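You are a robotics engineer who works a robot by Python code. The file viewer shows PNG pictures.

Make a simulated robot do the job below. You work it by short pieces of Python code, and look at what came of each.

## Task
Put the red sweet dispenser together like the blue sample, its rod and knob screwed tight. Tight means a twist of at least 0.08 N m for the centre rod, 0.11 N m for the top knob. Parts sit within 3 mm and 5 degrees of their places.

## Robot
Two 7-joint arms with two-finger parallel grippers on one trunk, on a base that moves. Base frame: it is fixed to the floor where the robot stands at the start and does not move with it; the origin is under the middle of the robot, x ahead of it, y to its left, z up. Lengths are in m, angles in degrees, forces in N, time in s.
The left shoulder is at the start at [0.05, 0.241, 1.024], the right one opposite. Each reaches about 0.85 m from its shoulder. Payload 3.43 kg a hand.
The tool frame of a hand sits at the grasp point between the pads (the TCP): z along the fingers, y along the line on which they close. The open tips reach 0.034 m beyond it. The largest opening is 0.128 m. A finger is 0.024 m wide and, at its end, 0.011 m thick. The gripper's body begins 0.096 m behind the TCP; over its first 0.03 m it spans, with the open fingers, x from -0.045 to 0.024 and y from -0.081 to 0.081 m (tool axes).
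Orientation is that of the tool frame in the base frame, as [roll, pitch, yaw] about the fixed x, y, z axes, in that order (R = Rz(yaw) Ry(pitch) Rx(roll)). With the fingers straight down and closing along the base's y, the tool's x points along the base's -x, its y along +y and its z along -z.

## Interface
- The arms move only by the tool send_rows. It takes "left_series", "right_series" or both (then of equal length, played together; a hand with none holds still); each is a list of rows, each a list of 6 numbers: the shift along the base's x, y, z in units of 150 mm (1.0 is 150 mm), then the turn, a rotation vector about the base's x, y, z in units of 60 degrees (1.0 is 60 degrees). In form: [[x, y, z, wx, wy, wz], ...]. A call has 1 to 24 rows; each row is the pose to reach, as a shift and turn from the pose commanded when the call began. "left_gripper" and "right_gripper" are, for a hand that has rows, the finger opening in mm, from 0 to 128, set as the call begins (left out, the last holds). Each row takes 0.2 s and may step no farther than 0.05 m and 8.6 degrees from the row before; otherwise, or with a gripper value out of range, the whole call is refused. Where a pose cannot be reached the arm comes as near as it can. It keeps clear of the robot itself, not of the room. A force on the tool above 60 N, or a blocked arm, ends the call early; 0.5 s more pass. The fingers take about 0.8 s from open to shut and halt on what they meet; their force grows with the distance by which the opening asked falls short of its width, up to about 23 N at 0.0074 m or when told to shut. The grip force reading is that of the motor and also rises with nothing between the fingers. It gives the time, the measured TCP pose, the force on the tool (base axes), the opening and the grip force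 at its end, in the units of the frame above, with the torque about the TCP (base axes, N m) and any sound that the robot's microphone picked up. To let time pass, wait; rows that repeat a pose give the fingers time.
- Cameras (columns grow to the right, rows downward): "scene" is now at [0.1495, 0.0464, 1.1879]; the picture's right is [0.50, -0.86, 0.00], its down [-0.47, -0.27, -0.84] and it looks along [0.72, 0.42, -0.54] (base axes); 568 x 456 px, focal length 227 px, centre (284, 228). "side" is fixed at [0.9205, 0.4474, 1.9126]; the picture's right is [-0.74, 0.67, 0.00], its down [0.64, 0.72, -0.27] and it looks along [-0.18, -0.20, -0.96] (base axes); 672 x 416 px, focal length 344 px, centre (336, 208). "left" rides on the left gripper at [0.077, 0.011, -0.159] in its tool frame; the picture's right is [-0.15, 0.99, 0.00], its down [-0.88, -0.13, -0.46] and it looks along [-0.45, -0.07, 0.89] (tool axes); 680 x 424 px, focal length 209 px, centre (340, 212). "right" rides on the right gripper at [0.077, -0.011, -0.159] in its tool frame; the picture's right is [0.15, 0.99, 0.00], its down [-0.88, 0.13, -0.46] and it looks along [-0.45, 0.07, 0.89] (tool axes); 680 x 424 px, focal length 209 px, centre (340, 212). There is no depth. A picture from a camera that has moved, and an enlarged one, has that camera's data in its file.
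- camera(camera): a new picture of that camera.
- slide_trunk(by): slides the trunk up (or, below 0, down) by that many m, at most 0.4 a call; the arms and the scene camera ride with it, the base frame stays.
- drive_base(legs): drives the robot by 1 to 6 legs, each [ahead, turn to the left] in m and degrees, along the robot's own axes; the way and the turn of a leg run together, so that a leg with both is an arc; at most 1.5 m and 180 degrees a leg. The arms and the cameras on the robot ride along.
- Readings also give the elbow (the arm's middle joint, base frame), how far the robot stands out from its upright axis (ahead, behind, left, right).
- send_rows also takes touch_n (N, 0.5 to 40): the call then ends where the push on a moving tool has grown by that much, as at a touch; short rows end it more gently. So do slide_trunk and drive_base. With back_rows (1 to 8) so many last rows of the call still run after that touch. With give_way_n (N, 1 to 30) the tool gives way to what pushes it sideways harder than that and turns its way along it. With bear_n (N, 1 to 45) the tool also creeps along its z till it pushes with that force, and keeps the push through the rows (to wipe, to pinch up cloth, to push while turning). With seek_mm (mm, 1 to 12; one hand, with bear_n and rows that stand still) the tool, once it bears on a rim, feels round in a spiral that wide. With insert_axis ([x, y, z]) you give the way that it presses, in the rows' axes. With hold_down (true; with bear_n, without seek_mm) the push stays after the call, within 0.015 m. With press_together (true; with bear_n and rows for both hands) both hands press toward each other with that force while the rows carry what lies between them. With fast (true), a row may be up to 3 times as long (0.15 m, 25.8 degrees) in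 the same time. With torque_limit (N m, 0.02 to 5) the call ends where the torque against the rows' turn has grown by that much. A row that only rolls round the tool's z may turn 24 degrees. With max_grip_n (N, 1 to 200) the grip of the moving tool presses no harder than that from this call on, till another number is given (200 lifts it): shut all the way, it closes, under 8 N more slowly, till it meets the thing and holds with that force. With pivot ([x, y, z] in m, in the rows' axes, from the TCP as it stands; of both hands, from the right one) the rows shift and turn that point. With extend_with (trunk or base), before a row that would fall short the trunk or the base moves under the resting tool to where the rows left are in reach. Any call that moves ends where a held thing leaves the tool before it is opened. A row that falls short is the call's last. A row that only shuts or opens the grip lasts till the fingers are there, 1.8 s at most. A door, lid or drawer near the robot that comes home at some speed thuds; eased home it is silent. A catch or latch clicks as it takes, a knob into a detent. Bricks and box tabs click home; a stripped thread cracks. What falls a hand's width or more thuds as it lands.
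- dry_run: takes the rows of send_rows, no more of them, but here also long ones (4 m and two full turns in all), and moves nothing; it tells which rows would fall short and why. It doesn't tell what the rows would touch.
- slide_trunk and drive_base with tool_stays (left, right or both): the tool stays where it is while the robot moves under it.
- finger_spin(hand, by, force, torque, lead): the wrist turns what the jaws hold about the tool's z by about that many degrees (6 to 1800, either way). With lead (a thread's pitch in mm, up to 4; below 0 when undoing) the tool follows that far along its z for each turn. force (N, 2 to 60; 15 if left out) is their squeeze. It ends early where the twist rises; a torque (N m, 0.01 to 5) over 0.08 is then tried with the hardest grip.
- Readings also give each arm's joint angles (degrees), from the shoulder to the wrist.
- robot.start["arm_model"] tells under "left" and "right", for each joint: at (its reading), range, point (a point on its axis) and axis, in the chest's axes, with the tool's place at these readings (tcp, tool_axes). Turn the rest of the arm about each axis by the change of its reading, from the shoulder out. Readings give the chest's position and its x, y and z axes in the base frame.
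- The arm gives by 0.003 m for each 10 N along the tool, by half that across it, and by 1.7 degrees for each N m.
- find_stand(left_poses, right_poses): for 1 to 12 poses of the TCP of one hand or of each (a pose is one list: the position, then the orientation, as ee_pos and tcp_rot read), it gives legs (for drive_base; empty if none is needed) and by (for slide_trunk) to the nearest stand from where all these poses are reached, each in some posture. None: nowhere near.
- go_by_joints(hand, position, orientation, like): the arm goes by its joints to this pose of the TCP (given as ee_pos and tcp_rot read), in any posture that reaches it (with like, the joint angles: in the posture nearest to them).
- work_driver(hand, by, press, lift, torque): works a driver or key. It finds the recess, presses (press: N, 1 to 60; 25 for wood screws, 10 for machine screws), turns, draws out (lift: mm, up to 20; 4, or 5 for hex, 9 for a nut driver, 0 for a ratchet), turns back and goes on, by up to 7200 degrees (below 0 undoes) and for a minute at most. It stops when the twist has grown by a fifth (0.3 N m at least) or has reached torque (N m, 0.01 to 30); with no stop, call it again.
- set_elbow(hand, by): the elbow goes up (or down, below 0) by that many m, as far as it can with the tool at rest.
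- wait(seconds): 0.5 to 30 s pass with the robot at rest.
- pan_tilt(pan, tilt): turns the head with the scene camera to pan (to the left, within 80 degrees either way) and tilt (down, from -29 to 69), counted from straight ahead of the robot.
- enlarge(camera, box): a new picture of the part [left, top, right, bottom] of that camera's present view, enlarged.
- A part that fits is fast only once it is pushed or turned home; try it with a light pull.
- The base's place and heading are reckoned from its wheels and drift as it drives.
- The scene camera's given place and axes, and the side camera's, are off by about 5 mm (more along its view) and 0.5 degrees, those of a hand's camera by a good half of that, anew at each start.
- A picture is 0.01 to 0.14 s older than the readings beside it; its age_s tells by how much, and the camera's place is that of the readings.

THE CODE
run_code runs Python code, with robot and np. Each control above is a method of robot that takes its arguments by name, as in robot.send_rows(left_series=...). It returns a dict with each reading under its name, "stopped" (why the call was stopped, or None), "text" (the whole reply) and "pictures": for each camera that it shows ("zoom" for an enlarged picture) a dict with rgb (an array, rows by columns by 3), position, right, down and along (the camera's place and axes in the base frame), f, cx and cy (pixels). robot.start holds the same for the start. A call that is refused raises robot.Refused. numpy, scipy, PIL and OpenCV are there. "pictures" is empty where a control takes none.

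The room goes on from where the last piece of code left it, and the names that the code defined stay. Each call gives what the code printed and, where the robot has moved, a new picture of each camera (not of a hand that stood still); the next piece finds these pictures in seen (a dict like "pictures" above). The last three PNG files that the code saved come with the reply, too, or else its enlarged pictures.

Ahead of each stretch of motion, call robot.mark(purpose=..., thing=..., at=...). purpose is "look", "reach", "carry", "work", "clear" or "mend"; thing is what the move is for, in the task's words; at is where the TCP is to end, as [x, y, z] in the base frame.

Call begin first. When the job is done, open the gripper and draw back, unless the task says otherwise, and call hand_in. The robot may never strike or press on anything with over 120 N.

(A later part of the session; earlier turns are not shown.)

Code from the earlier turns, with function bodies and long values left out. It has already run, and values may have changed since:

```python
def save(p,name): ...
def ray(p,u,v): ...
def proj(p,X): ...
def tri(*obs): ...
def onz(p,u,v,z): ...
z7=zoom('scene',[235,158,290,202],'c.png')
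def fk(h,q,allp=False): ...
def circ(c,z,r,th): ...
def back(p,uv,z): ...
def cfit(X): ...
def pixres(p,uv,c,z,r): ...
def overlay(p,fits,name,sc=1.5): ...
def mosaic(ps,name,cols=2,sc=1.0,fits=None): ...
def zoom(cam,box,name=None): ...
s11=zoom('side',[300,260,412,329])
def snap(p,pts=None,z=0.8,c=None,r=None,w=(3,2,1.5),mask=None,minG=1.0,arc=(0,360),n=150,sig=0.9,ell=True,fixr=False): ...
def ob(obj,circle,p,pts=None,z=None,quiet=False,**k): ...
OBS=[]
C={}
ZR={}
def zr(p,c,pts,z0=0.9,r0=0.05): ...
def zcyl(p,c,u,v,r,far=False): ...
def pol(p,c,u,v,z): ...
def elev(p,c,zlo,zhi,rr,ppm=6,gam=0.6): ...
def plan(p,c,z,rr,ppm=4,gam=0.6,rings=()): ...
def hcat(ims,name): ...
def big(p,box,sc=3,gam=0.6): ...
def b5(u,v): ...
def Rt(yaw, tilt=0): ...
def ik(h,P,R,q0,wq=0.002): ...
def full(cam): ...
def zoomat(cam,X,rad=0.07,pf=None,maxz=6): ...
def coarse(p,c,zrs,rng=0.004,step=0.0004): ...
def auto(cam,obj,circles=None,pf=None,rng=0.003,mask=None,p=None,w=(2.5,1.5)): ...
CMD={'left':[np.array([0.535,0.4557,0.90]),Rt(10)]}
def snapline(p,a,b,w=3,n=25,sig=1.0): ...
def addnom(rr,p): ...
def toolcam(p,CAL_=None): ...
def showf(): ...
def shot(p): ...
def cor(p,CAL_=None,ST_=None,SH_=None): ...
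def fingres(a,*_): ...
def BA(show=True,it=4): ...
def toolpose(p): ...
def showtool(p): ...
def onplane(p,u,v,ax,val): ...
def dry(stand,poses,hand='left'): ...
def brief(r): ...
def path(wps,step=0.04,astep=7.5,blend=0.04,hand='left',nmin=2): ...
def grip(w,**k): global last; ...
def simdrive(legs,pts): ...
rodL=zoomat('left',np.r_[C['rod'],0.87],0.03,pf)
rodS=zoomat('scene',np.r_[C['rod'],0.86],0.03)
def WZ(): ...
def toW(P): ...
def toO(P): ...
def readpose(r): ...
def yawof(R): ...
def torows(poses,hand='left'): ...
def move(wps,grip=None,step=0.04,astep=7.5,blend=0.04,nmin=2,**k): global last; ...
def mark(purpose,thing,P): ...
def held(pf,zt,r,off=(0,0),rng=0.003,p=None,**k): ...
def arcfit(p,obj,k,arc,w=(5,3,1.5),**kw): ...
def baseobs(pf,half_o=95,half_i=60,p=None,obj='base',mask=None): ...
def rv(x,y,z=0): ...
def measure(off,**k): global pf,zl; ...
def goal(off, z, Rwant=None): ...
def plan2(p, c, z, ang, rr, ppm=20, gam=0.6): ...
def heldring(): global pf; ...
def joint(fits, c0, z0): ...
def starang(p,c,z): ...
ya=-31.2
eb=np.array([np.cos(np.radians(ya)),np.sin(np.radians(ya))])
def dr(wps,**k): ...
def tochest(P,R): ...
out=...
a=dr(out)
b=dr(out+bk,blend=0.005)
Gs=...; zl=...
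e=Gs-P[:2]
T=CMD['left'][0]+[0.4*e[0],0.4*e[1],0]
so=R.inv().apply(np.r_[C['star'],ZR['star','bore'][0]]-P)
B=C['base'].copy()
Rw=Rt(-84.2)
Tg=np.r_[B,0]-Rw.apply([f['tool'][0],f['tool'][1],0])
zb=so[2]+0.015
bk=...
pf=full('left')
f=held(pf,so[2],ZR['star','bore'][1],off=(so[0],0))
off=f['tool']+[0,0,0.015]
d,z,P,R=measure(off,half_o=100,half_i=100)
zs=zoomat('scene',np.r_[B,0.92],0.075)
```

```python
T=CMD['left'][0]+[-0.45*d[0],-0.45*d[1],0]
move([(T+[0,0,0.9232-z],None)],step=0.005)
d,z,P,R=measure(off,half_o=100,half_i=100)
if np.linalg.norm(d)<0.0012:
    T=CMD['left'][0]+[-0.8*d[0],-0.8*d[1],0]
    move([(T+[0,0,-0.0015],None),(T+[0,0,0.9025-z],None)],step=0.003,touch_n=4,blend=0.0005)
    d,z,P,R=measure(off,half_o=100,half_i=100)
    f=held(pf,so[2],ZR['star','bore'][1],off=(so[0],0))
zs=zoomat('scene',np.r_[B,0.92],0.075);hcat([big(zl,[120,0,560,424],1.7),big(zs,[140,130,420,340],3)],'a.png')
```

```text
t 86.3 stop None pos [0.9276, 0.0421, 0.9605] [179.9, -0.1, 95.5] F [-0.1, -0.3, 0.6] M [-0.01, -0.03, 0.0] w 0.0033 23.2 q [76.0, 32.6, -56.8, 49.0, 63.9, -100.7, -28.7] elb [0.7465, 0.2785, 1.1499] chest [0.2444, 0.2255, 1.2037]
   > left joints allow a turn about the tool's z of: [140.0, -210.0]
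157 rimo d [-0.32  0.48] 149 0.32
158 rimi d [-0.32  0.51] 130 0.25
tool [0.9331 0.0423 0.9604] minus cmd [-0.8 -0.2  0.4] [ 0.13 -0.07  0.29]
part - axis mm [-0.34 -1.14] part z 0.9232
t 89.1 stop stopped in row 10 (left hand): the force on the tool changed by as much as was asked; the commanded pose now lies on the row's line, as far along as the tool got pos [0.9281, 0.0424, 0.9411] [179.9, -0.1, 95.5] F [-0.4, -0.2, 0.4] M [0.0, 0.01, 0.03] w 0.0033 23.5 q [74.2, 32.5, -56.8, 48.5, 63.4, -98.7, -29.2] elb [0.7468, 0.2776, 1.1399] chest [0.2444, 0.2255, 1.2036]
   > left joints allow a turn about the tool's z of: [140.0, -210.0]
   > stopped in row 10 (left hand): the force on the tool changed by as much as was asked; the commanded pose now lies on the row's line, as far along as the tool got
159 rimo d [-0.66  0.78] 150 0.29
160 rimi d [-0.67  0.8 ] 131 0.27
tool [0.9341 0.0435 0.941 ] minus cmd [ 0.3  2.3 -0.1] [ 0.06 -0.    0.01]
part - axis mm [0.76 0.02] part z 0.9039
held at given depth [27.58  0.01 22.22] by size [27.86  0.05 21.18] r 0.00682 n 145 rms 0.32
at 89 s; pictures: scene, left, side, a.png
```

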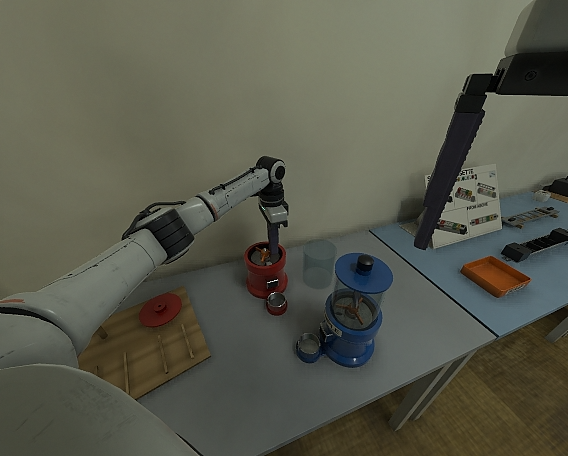

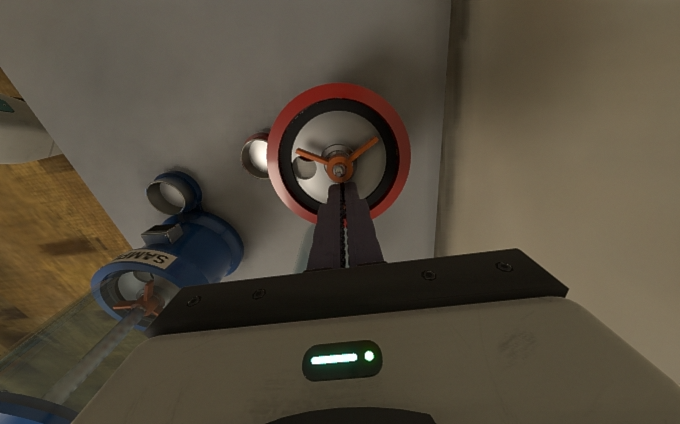

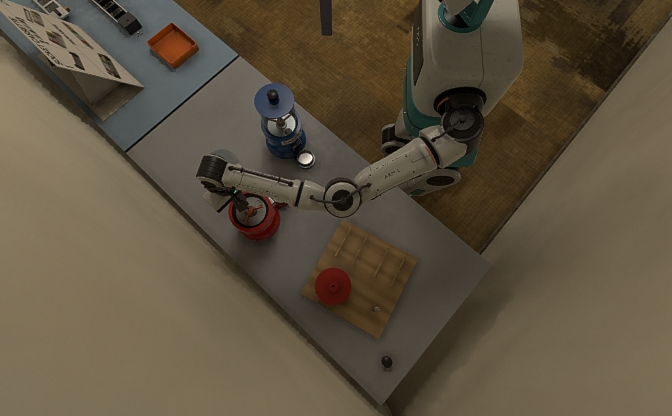

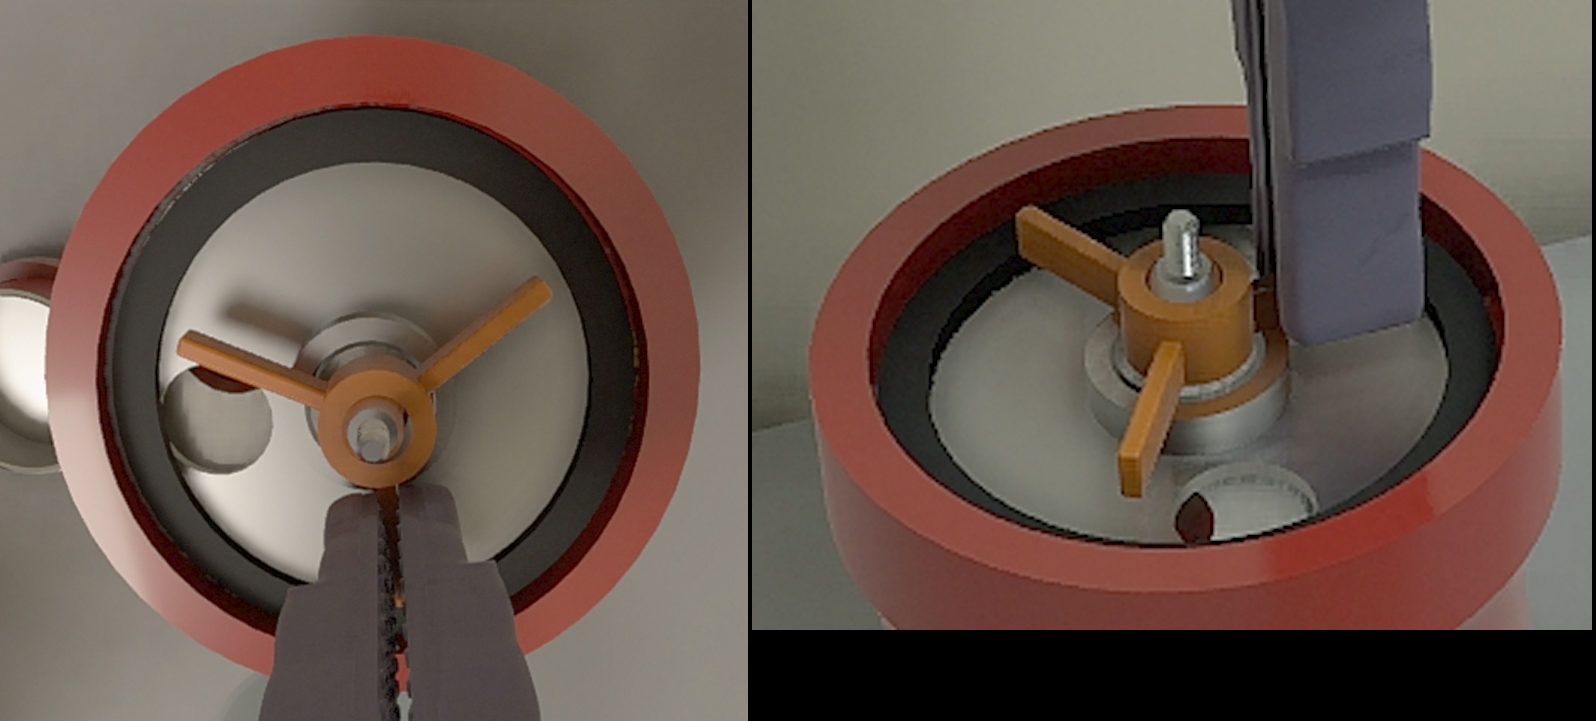

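```python
CMD['left']=[P.copy(),Rt(-84.2)];T=P.copy()
rod=tri((cor(z7),323,157),(cor(s11),462.5,299),(cor(rodL),334,227),(cor(rodS),288,193));print(rod);C['rod']=rod[0][:2];ZR['rod','sh']=np.array([rod[0][2],0.0075]);D=C['rod'].copy()
mark('clear','orange stirrer',[T[0],T[1],0.985])
grip(18)
move([([T[0],T[1],0.98],None)],step=0.025)
mark('reach','centre rod',[D[0],D[1],0.858])
move([([0.92,0.11,0.995],Rt(-72)),([D[0],D[1],0.995],Rt(0)),([D[0],D[1],0.895],None)],grip=36,blend=0.03)
pf=full('left');p=auto('left','lid',pf=pf);BA(['lid']);P,R=showtool(pf)
zl=zoomat('left',np.r_[D,0.86],0.03,pf);f=held(pf,P[2]-ZR['rod','sh'][0],0.0075,p=zl,rng=0.003)
zs=auto('scene','base');mosaic([zl,zs],'a.png',fits=[f])
```

```text
(array([0.8395, 0.5371, 0.8844]), [0.0003, 0.0002, 0.0003, 0.0004])
t 89.6 stop None pos [0.9281, 0.0425, 0.9411] [179.9, -0.1, 95.5] F [-0.4, -0.7, 0.1] M [0.01, -0.03, 0.0] w 0.0175 0.0 q [74.2, 32.5, -56.8, 48.5, 63.4, -98.7, -29.2] elb [0.7468, 0.2776, 1.1399] chest [0.2445, 0.2255, 1.2036]
   > left_mean force: [0.04, 0.13, 0.38]
   > right_mean force: [-0.04, -0.33, -0.11]
   > left joints allow a turn about the tool's z of: [140.0, -210.0]
t 90.4 stop None pos [0.9287, 0.0433, 0.9799] [179.9, 0.0, 95.5] F [0.9, 0.1, 0.5] M [0.01, 0.0, 0.0] w 0.0175 0.0 q [77.8, 32.5, -55.9, 48.8, 63.5, -102.9, -29.0] elb [0.7453, 0.2751, 1.1555] chest [0.2444, 0.2255, 1.2036]
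   > left joints allow a turn about the tool's z of: [140.0, -210.0]
t 94.2 stop None pos [0.8382, 0.5371, 0.8931] [-180.0, 0.0, 179.5] F [-0.5, -0.1, -0.2] M [-0.01, -0.01, 0.03] w 0.0361 0.0 q [50.9, 115.7, -84.1, 97.0, 104.5, -59.0, 22.9] elb [0.5926, 0.6219, 1.2777] chest [0.2452, 0.224, 1.2053]
   > left joints allow a turn about the tool's z of: [190.0, -150.0]
161 lid top left d [-1.9  0.7] dr -0.1 n 125 rms 0.27
162 lid bore left d [-1.9  0.7] dr 0.0 n 150 rms 0.17
left [-3.9  0.1  2.5] [0.26 0.06 0.06] sd [0.2 0.7 1.3]
stand 1 [ 1.1 -4.8] -0.76
stand 2 [  6.4 -10.8] 0.6
lid [0.8878 0.4005] [0.3 0.4] {'bore': (0.8114, 0.0043), 'hub': (0.8114, 0.016), 'top': (0.7994, 0.058)}
bad []
tool [0.8385 0.5361 0.8932] minus cmd [-1.  -1.  -1.8] [-0.12 -0.05  0.04]
held at given depth [-1.19  0.91  8.84] by size [-1.57  0.88  9.63] r 0.00746 n 86 rms 0.45
163 base rimo scene d [0.4 0.1] dr 0.0 n 150 rms 0.23
164 base rimi scene d [0.5 0.1] dr 0.0 n 146 rms 0.21
at 94 s; pictures: scene, left, side, a.png
```

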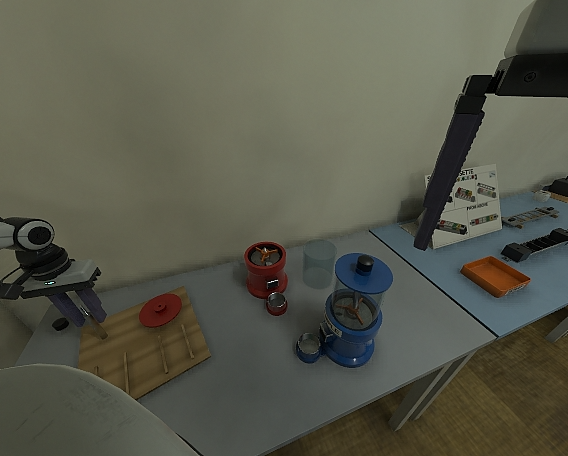

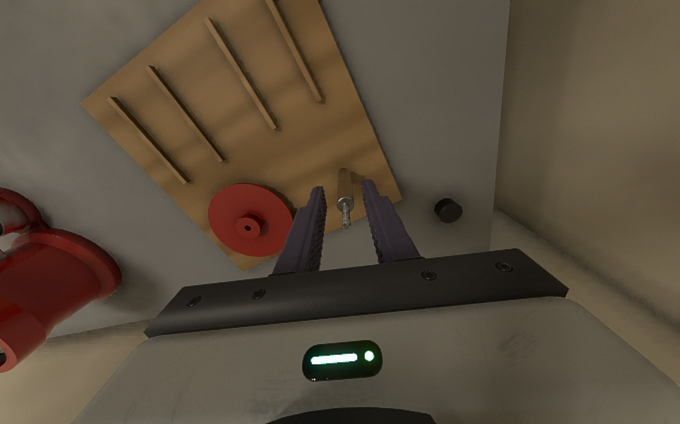

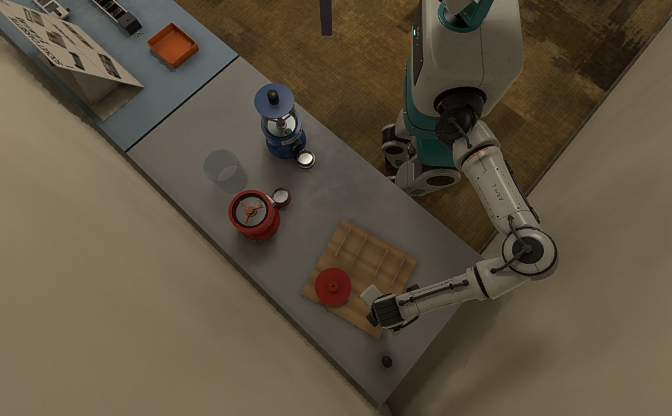

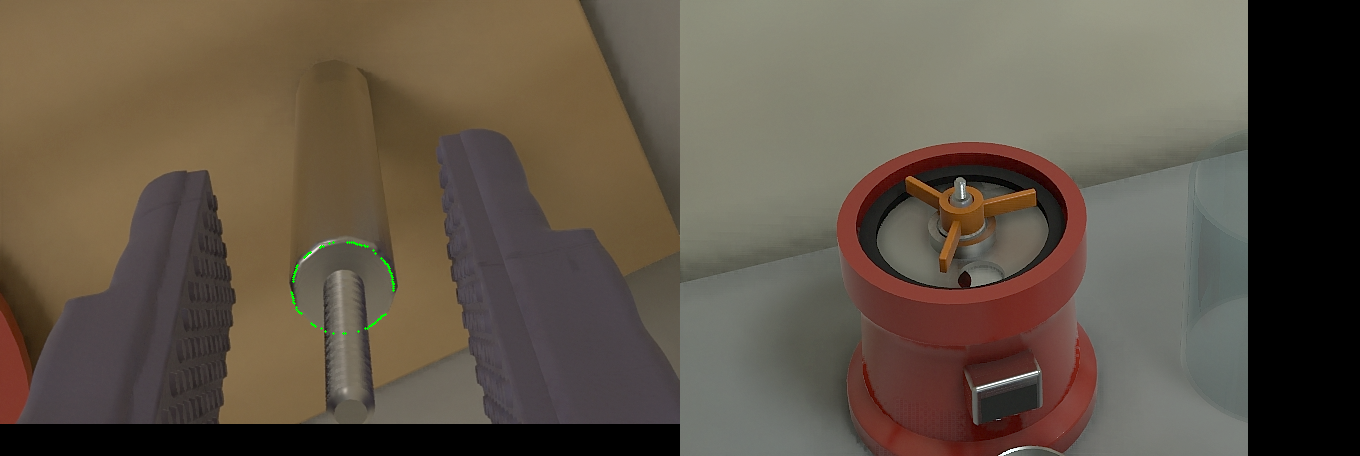

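```python
knobL=zoomat('left',np.r_[C['knob'],0.79],0.03,pf)
e=f['c']-P[:2];T=CMD['left'][0]+[0.3*e[0],0.3*e[1],0]
move([([T[0],T[1],0.860],None)],step=0.015)
pf=full('left');p=auto('left','lid',pf=pf);BA(False);P,R=showtool(pf);Ppick,Rpick=P,R
zsh=P[2]-ZR['rod','sh'][0]
zl=zoomat('left',np.r_[D,0.872],0.033,pf);f=held(pf,zsh,0.0075,p=zl,rng=0.003);print('by map',R.inv().apply(np.r_[C['rod'],ZR['rod','sh'][0]]-P)*1e3)
if np.linalg.norm(f['tool'][:2])<0.0008:
    grip(0,max_grip_n=200)
    pf=full('left');zl2=zoomat('left',np.r_[D,0.872],0.033,pf);f2=held(pf,zsh,0.0075,p=zl2,rng=0.002);mosaic([zl,zl2],'a.png',fits=[f,f2])
else: mosaic([zl],'a.png',fits=[f])
```

```text
t 95.4 stop None pos [0.8394, 0.5393, 0.859] [-180.0, 0.0, 179.5] F [0.8, -0.1, 0.2] M [0.0, 0.03, -0.01] w 0.0361 0.1 q [50.0, 112.2, -88.4, 94.6, 104.2, -53.7, 22.7] elb [0.6092, 0.6229, 1.2702] chest [0.2452, 0.224, 1.2053]
   > left joints allow a turn about the tool's z of: [190.0, -150.0]
165 lid top left d [-0.2  1.9] dr -0.1 n 131 rms 0.26
166 lid bore left d [-0.2  1.9] dr 0.0 n 150 rms 0.2
tool [0.8394 0.5379 0.8591] minus cmd [-0.4  0.6 -0.9] [-0.13  0.03  0.04]
held at given depth [ -0.45  -0.56 -25.32] by size [ -0.42  -0.56 -25.36] r 0.0075 n 80 rms 0.5
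by map [ -0.03492643  -0.88775952 -25.31658957]
t 96.2 stop None pos [0.8385, 0.5393, 0.8598] [-180.0, 0.0, 179.5] F [0.0, -0.2, -0.2] M [-0.01, 0.0, -0.01] w 0.0151 22.9 q [50.0, 112.2, -88.4, 94.7, 104.1, -53.7, 22.8] elb [0.6092, 0.6229, 1.2702] chest [0.2452, 0.2239, 1.2053]
   > left_mean force: [-0.16, -0.08, -0.08]
   > right_mean force: [0.07, -0.12, -0.09]
   > left joints allow a turn about the tool's z of: [190.0, -150.0]
held at given depth [ -0.87   0.07 -25.32] by size [ -2.04  -0.04 -23.33] r 0.00739 n 87 rms 0.53
at 96 s; pictures: scene, left, side, a.png
```

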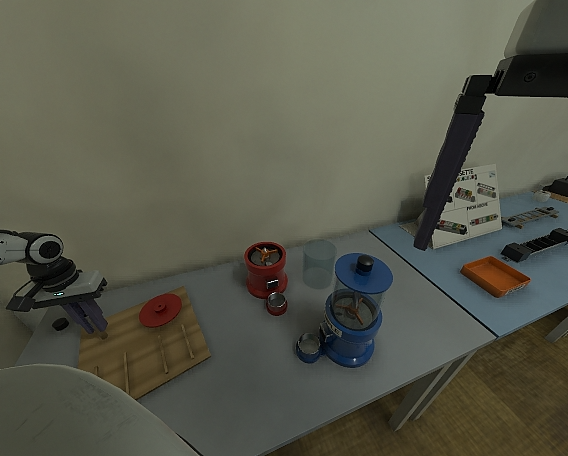

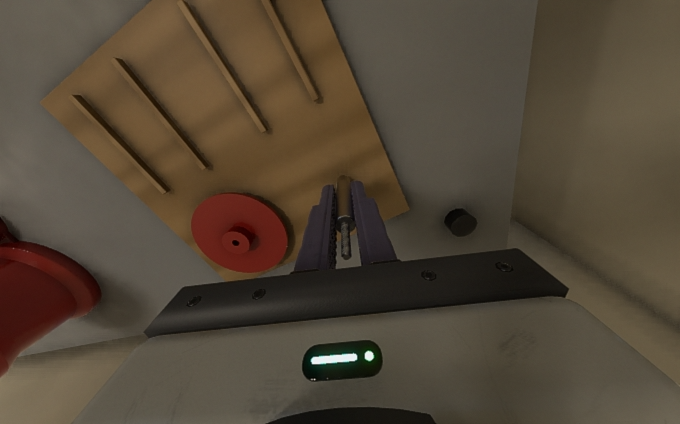

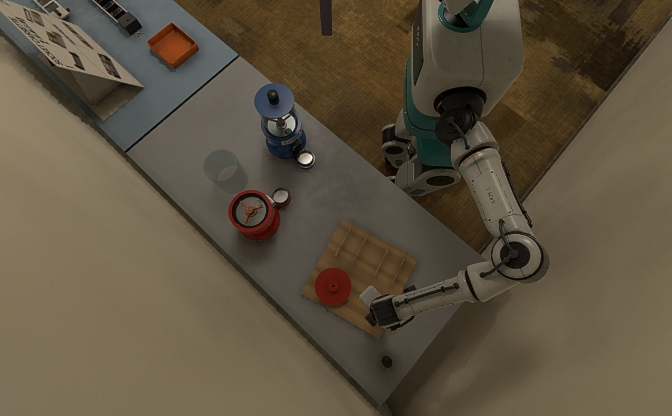

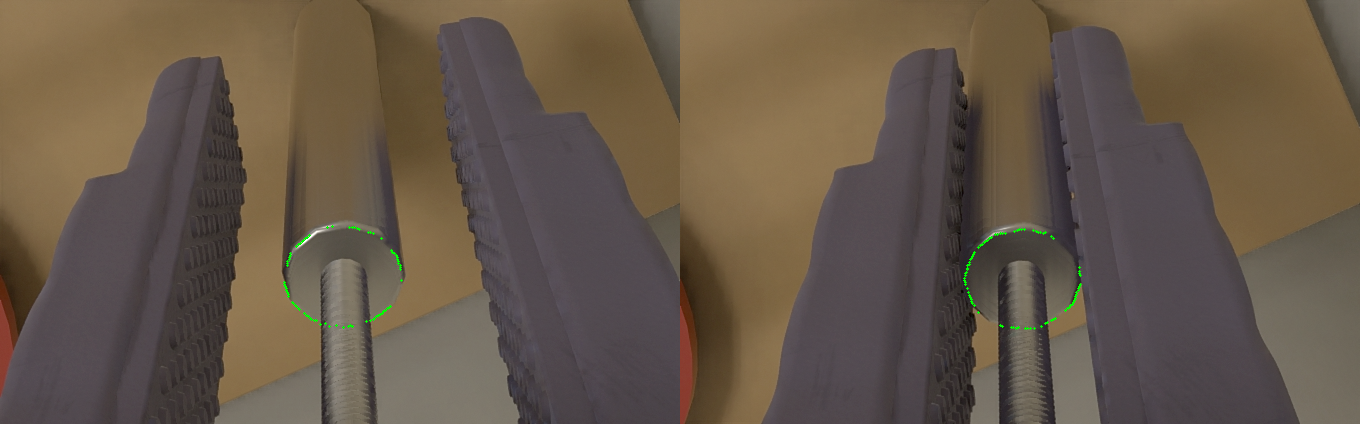

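```python
B=C['base'].copy();T=CMD['left'][0].copy()
wps=[([T[0],T[1],0.95],None),([0.915,0.16,1.04],None),([B[0]-0.0005,B[1],1.04],None),([B[0]-0.0005,B[1],1.013],None)]
a=dr(wps,blend=0.03);print(a)
if 'every' in a[1]:
    mark('carry','centre rod onto the stud',[B[0],B[1],1.004])
    move(wps,blend=0.03)
    off=np.array([-0.0006,0,0.073])
    d,z,P,R=measure(off,half_o=85,half_i=85)
    zl2=zoomat('left',np.r_[B,0.96],0.02,pf);zs=zoomat('scene',np.r_[B,0.94],0.05);sd_=zoomat('side',np.r_[B,0.94],0.05);zr_=zoomat('right',np.r_[B,0.94],0.05)
    mosaic([zl2,zs,sd_,zr_],'a.png')
    hcat([elev(p_,C['base'],0.905,0.985,0.02,10) for p_ in(zs,sd_,zr_)],'b.png')
```

```text
(17, 'every row is in reach')
t 100.0 stop None pos [0.9241, 0.0718, 1.0115] [179.9, 0.0, 179.5] F [-0.8, 0.1, -0.7] M [0.03, 0.02, -0.02] w 0.015 23.2 q [81.7, 39.9, -62.6, 57.2, 72.2, -104.6, 58.2] elb [0.7565, 0.3107, 1.1776] chest [0.2454, 0.2241, 1.2052]
   > left joints allow a turn about the tool's z of: [230.0, -120.0]
167 rimo d [ 0.23 -0.72] 114 0.29
168 rimi d [ 0.26 -0.74] 147 0.31
tool [0.9297 0.0718 1.0118] minus cmd [-0.5  0.6 -1.2] [-0.01 -0.03  0.09]
part - axis mm [-0.44  0.66] part z 0.9388
at 100 s; pictures: scene, left, side, a.png, b.png
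```

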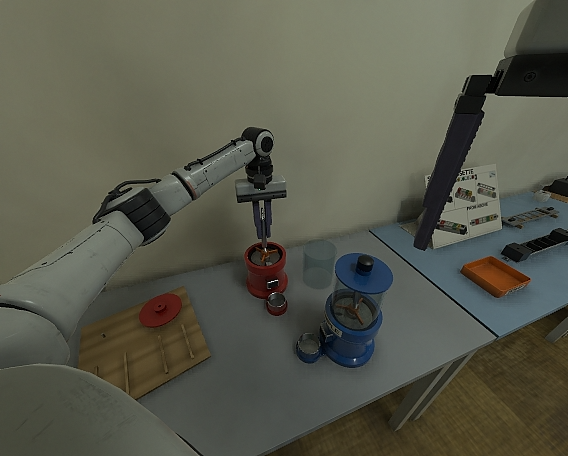

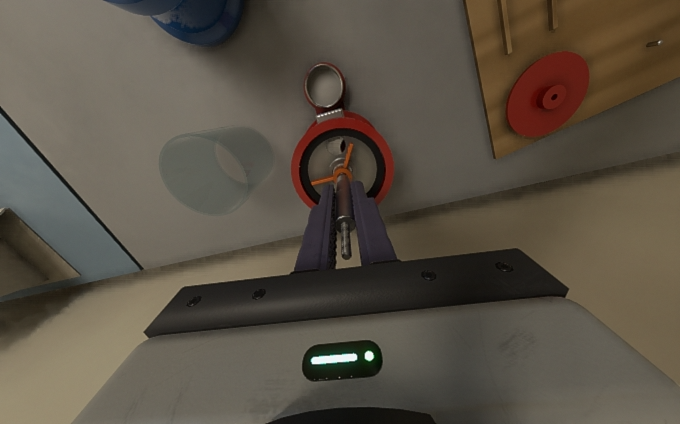

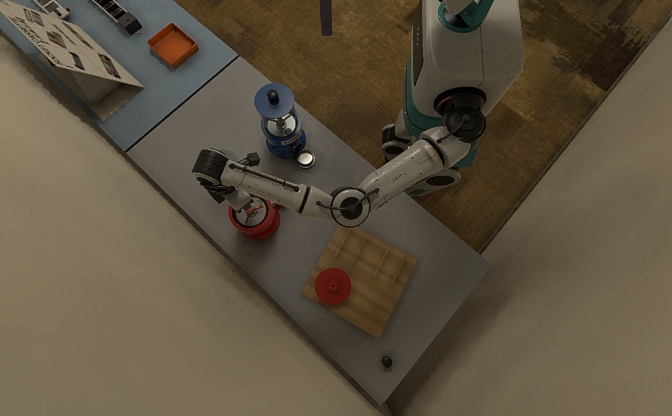

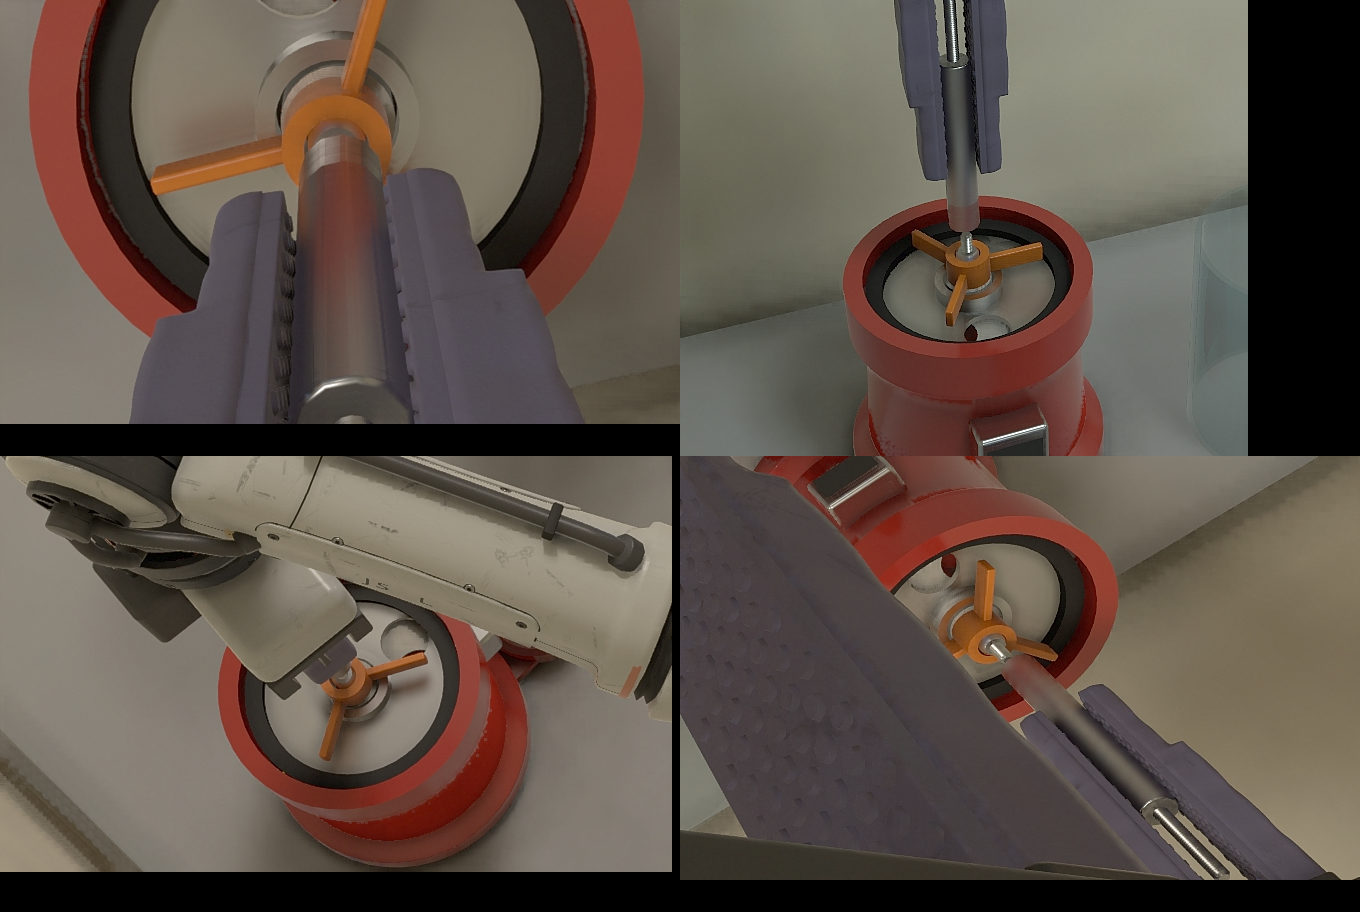

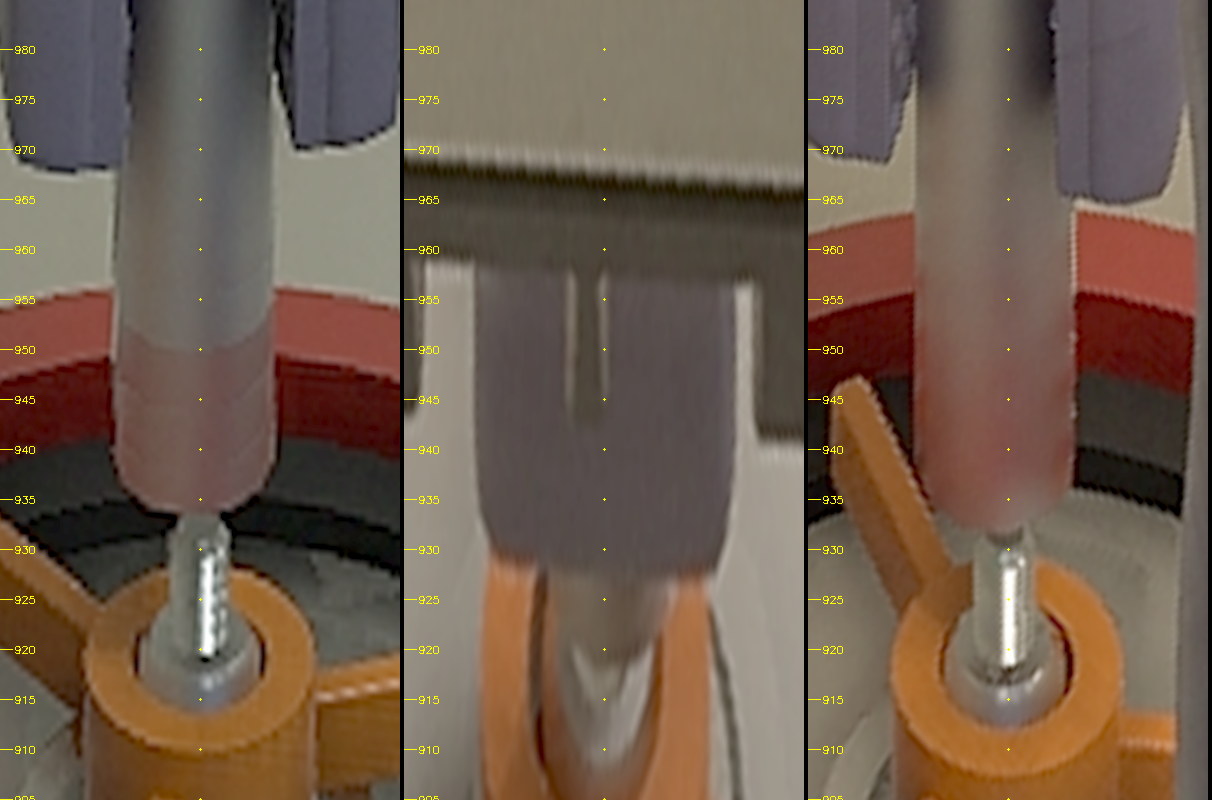

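```python
T=CMD['left'][0]+[-0.3*d[0],-0.3*d[1],0]
move([(T+[0,0,0.9345-z-0.0008],None)],step=0.004)
d,z,P,R=measure(off,half_o=85,half_i=85)
if np.linalg.norm(d)<0.001:
    T=CMD['left'][0]+[-0.6*d[0],-0.6*d[1],0]
    move([(T+[0,0,-0.001],None),(T+[0,0,0.921-z],None)],step=0.0015,touch_n=3,blend=0.0003)
    d,z,P,R=measure(off,half_o=85,half_i=85)
zs=zoomat('scene',np.r_[B,0.94],0.05);sd_=zoomat('side',np.r_[B,0.94],0.05);zr_=zoomat('right',np.r_[B,0.94],0.05)
hcat([elev(p_,C['base'],0.905,0.965,0.02,10) for p_ in(zs,sd_,zr_)],'b.png')
```

```text
t 100.7 stop None pos [0.9247, 0.0718, 1.0064] [-180.0, 0.0, 179.5] F [0.1, 0.4, -1.2] M [-0.01, -0.01, -0.01] w 0.015 22.5 q [81.2, 39.9, -62.6, 57.2, 72.1, -104.2, 58.2] elb [0.7547, 0.311, 1.1757] chest [0.2453, 0.224, 1.2052]
   > left joints allow a turn about the tool's z of: [230.0, -120.0]
169 rimo d [0.76 0.97] 104 0.41
170 rimi d [0.92 0.94] 141 0.36
tool [0.9299 0.0714 1.0083] minus cmd [-0.4  0.4  0.3] [-0.11  0.15  0.01]
part - axis mm [-0.43  0.02] part z 0.9353
t 103.4 stop stopped in row 11 (left hand): the force on the tool changed by as much as was asked; the commanded pose now lies on the row's line, as far along as the tool got pos [0.9253, 0.0716, 0.9976] [179.9, 0.0, 179.5] F [0.2, 0.5, 1.1] M [0.02, -0.05, 0.02] w 0.015 23.1 q [80.1, 39.9, -62.5, 57.1, 71.8, -103.2, 58.0] elb [0.7577, 0.3096, 1.17] chest [0.2453, 0.224, 1.2052]
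   > left joints allow a turn about the tool's z of: [230.0, -120.0]
   > stopped in row 11 (left hand): the force on the tool changed by as much as was asked; the commanded pose now lies on the row's line, as far along as the tool got
171 rimo d [ 0.17 -1.8 ] 119 0.34
172 rimi d [ 0.24 -1.81] 145 0.31
tool [0.9308 0.071  0.9975] minus cmd [-0.2  0.7 -0.1] [-0.1   0.02 -0.01]
part - axis mm [ 0.51 -0.1 ] part z 0.9245
at 103 s; pictures: scene, left, side, b.png
```

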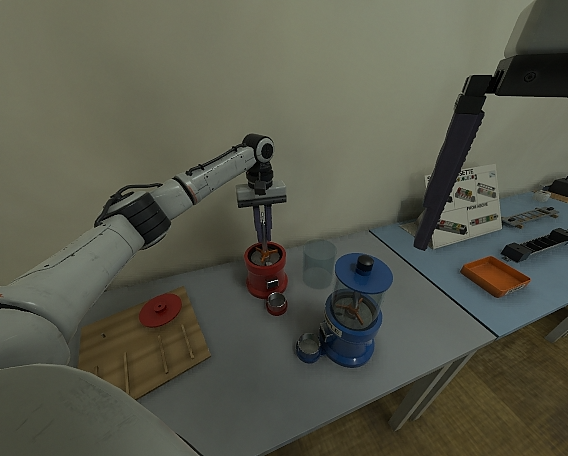

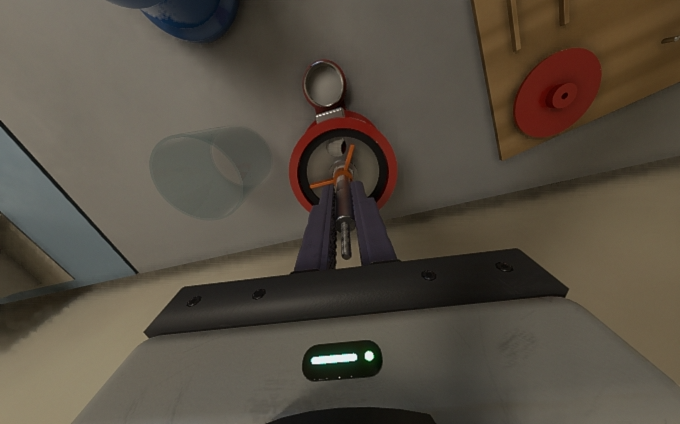

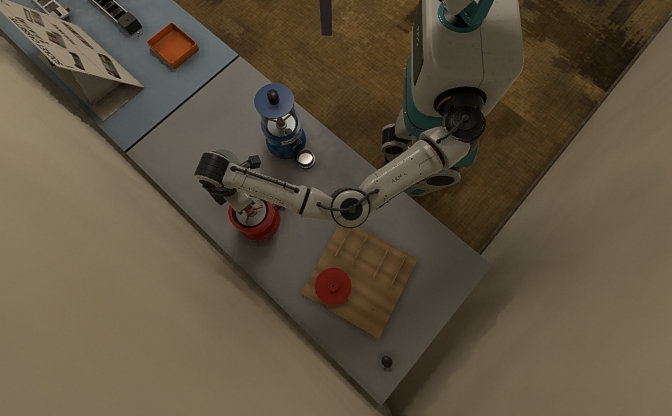

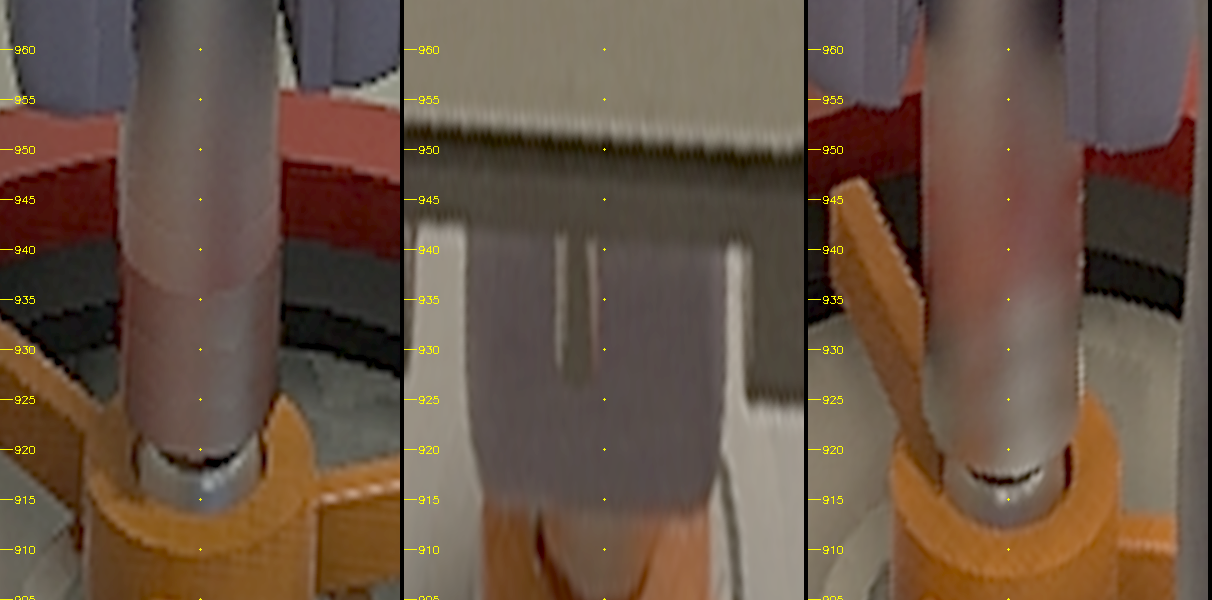

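```python
CMD['left']=[P.copy(),Rt(0)]
mark('work','screw the centre rod tight',[B[0],B[1],P[2]-0.004])
last=robot.finger_spin(hand='left',by=1800,force=15,torque=0.13,lead=1.0);brief(last)
d,z,P,R=measure(np.array([0,0,0.073]),half_o=85,half_i=85)
zs=zoomat('scene',np.r_[B,0.98],0.05);sd_=zoomat('side',np.r_[B,0.94],0.05);zr_=zoomat('right',np.r_[B,0.96],0.05)
hcat([elev(p_,C['base'],0.905,1.065,0.025,6) for p_ in(zs,zr_)]+[big(zl,[120,0,560,424],1.7)],'b.png')
```

```text
t 167.4 stop the twist at the wrist rose to the torque asked for pos [0.9262, 0.0717, 0.9935] [180.0, 0.8, 67.5] F [0.2, 0.5, -0.4] M [0.03, 0.01, -0.04] w 0.0253 0.1 q [68.8, 32.6, -34.3, 57.4, 48.9, -112.8, -60.1] elb [0.7427, 0.2879, 1.1243] chest [0.2453, 0.224, 1.2052]
   > left_mean force: [-0.1, -0.1, -0.13]
   > right_mean force: [0.02, 0.09, 0.1]
   > fingers rolled: 1421.0
   > strokes: 11
173 rimo d [-1.29 -0.73] 134 0.33
174 rimi d [-1.29 -0.69] 143 0.26
tool [0.9307 0.0714 0.9929] minus cmd [-0.1  0.4 -4.5] [  -0.61   -0.54 -111.95]
part - axis mm [-0.25 -0.57] part z 0.9199
at 167 s; pictures: scene, left, side, b.png
```

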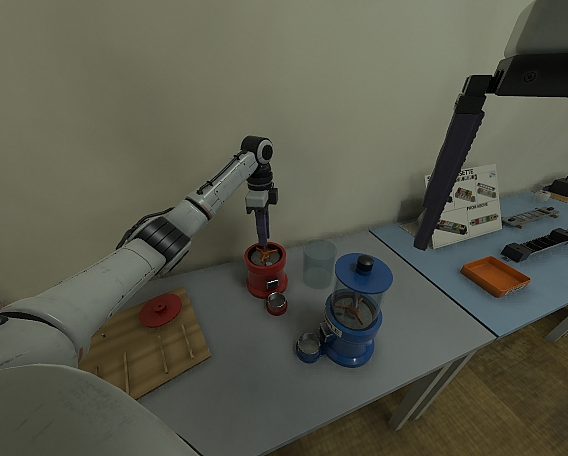

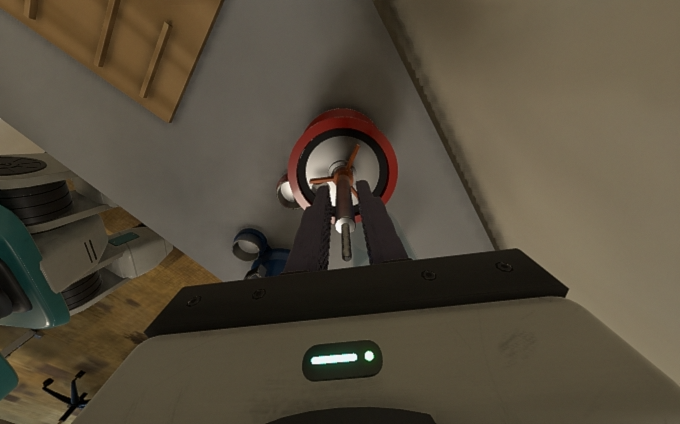

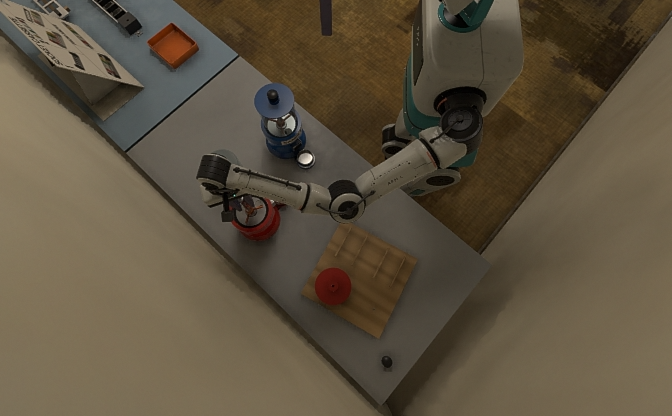

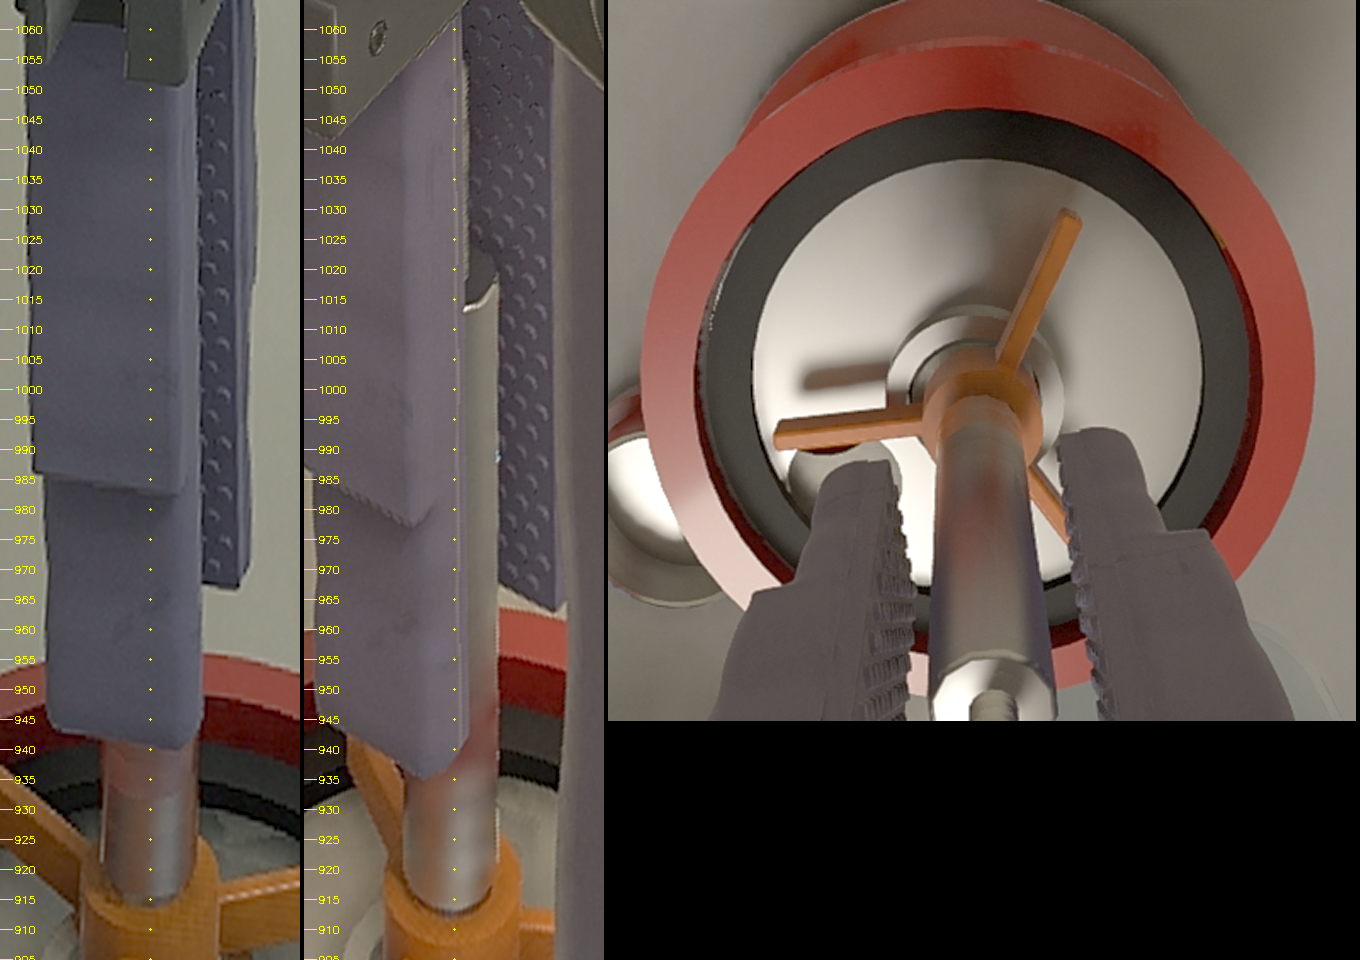

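```python
CMD['left']=[P.copy(),R];T=P.copy();G=C['glass'].copy();Rg=Rt(-45,25)
fw=np.array([np.cos(np.radians(-112)),np.sin(np.radians(-112)),0])
wps=[(T+0.07*fw+[0,0,0.005],Rt(-110,3)),([G[0],G[1],0.985],Rg),([G[0],G[1],0.958],None)]
a=dr(wps);b=dr(wps+[([G[0],G[1],0.885],None),([G[0],G[1],1.10],None),([0.92,-0.03,1.18],None),([B[0],B[1],1.18],None),([B[0],B[1],1.005],None)],blend=0.005);print(a,b)
if 'every' in a[1] and 'every' in b[1]:
    mark('reach','glass cylinder',[G[0],G[1],0.885])
    move(wps,grip=128,step=0.03,blend=0.02)
    pf=full('left');p=auto('left','glass',['top'],pf=pf,rng=0.004);p2=auto('left','base',pf=pf);BA(['glass','base']);P,R=showtool(pf);print('glass-tool',(C['glass']-P[:2])*1e3)
    zs=zoomat('scene',np.r_[B,0.99],0.05);hcat([overlay(p,OBS,None,1),elev(zs,C['base'],0.905,1.065,0.025,6),elev(zoomat('scene',np.r_[C['blue'],0.93],0.05),C['blue'],0.905,0.965,0.025,6)],'a.png')
```

```text
(13, 'every row is in reach') (24, 'every row is in reach')
t 170.7 stop None pos [0.902, -0.1058, 0.958] [-179.7, 25.0, 134.4] F [-0.1, 0.2, -0.6] M [0.01, -0.03, 0.03] w 0.1283 0.1 q [60.5, 14.1, -27.0, 60.1, 26.6, -88.6, 14.8] elb [0.6882, 0.2108, 1.0691] chest [0.2452, 0.224, 1.2052]
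   > left joints allow a turn about the tool's z of: [200.0, -190.0]
175 glass top left d [-1.   0.2] dr -0.4 n 142 rms 0.25
176 base rimo left d [-1.2 -1.1] dr -0.4 n 66 rms 0.21
  dropped
176 base rimi left d [-1.1 -1.1] dr -0.4 n 64 rms 0.2
  dropped
left [-3.9 -0.1  2.5] [0.27 0.06 0.06] sd [0.2 0.5 0.9]
stand 1 [ 1.2 -4.5] -0.77
stand 2 [  6.5 -11. ] 0.6
base [0.9307 0.071 ] [0.3 0.4] {'rimi': (0.9074, 0.0558), 'rimo': (0.9074, 0.0659)}
glass [ 0.9098 -0.106 ] [0.5 0.5] {'bot': (0.7784, 0.0548), 'top': (0.9086, 0.0548)}
bad []
tool [ 0.9095 -0.1064  0.9576] minus cmd [-0.3 -1.  -0.4] [-0.21  0.14 -0.04]
glass-tool [0.28399879 0.37923998]
at 171 s; pictures: scene, left, side, a.png
```

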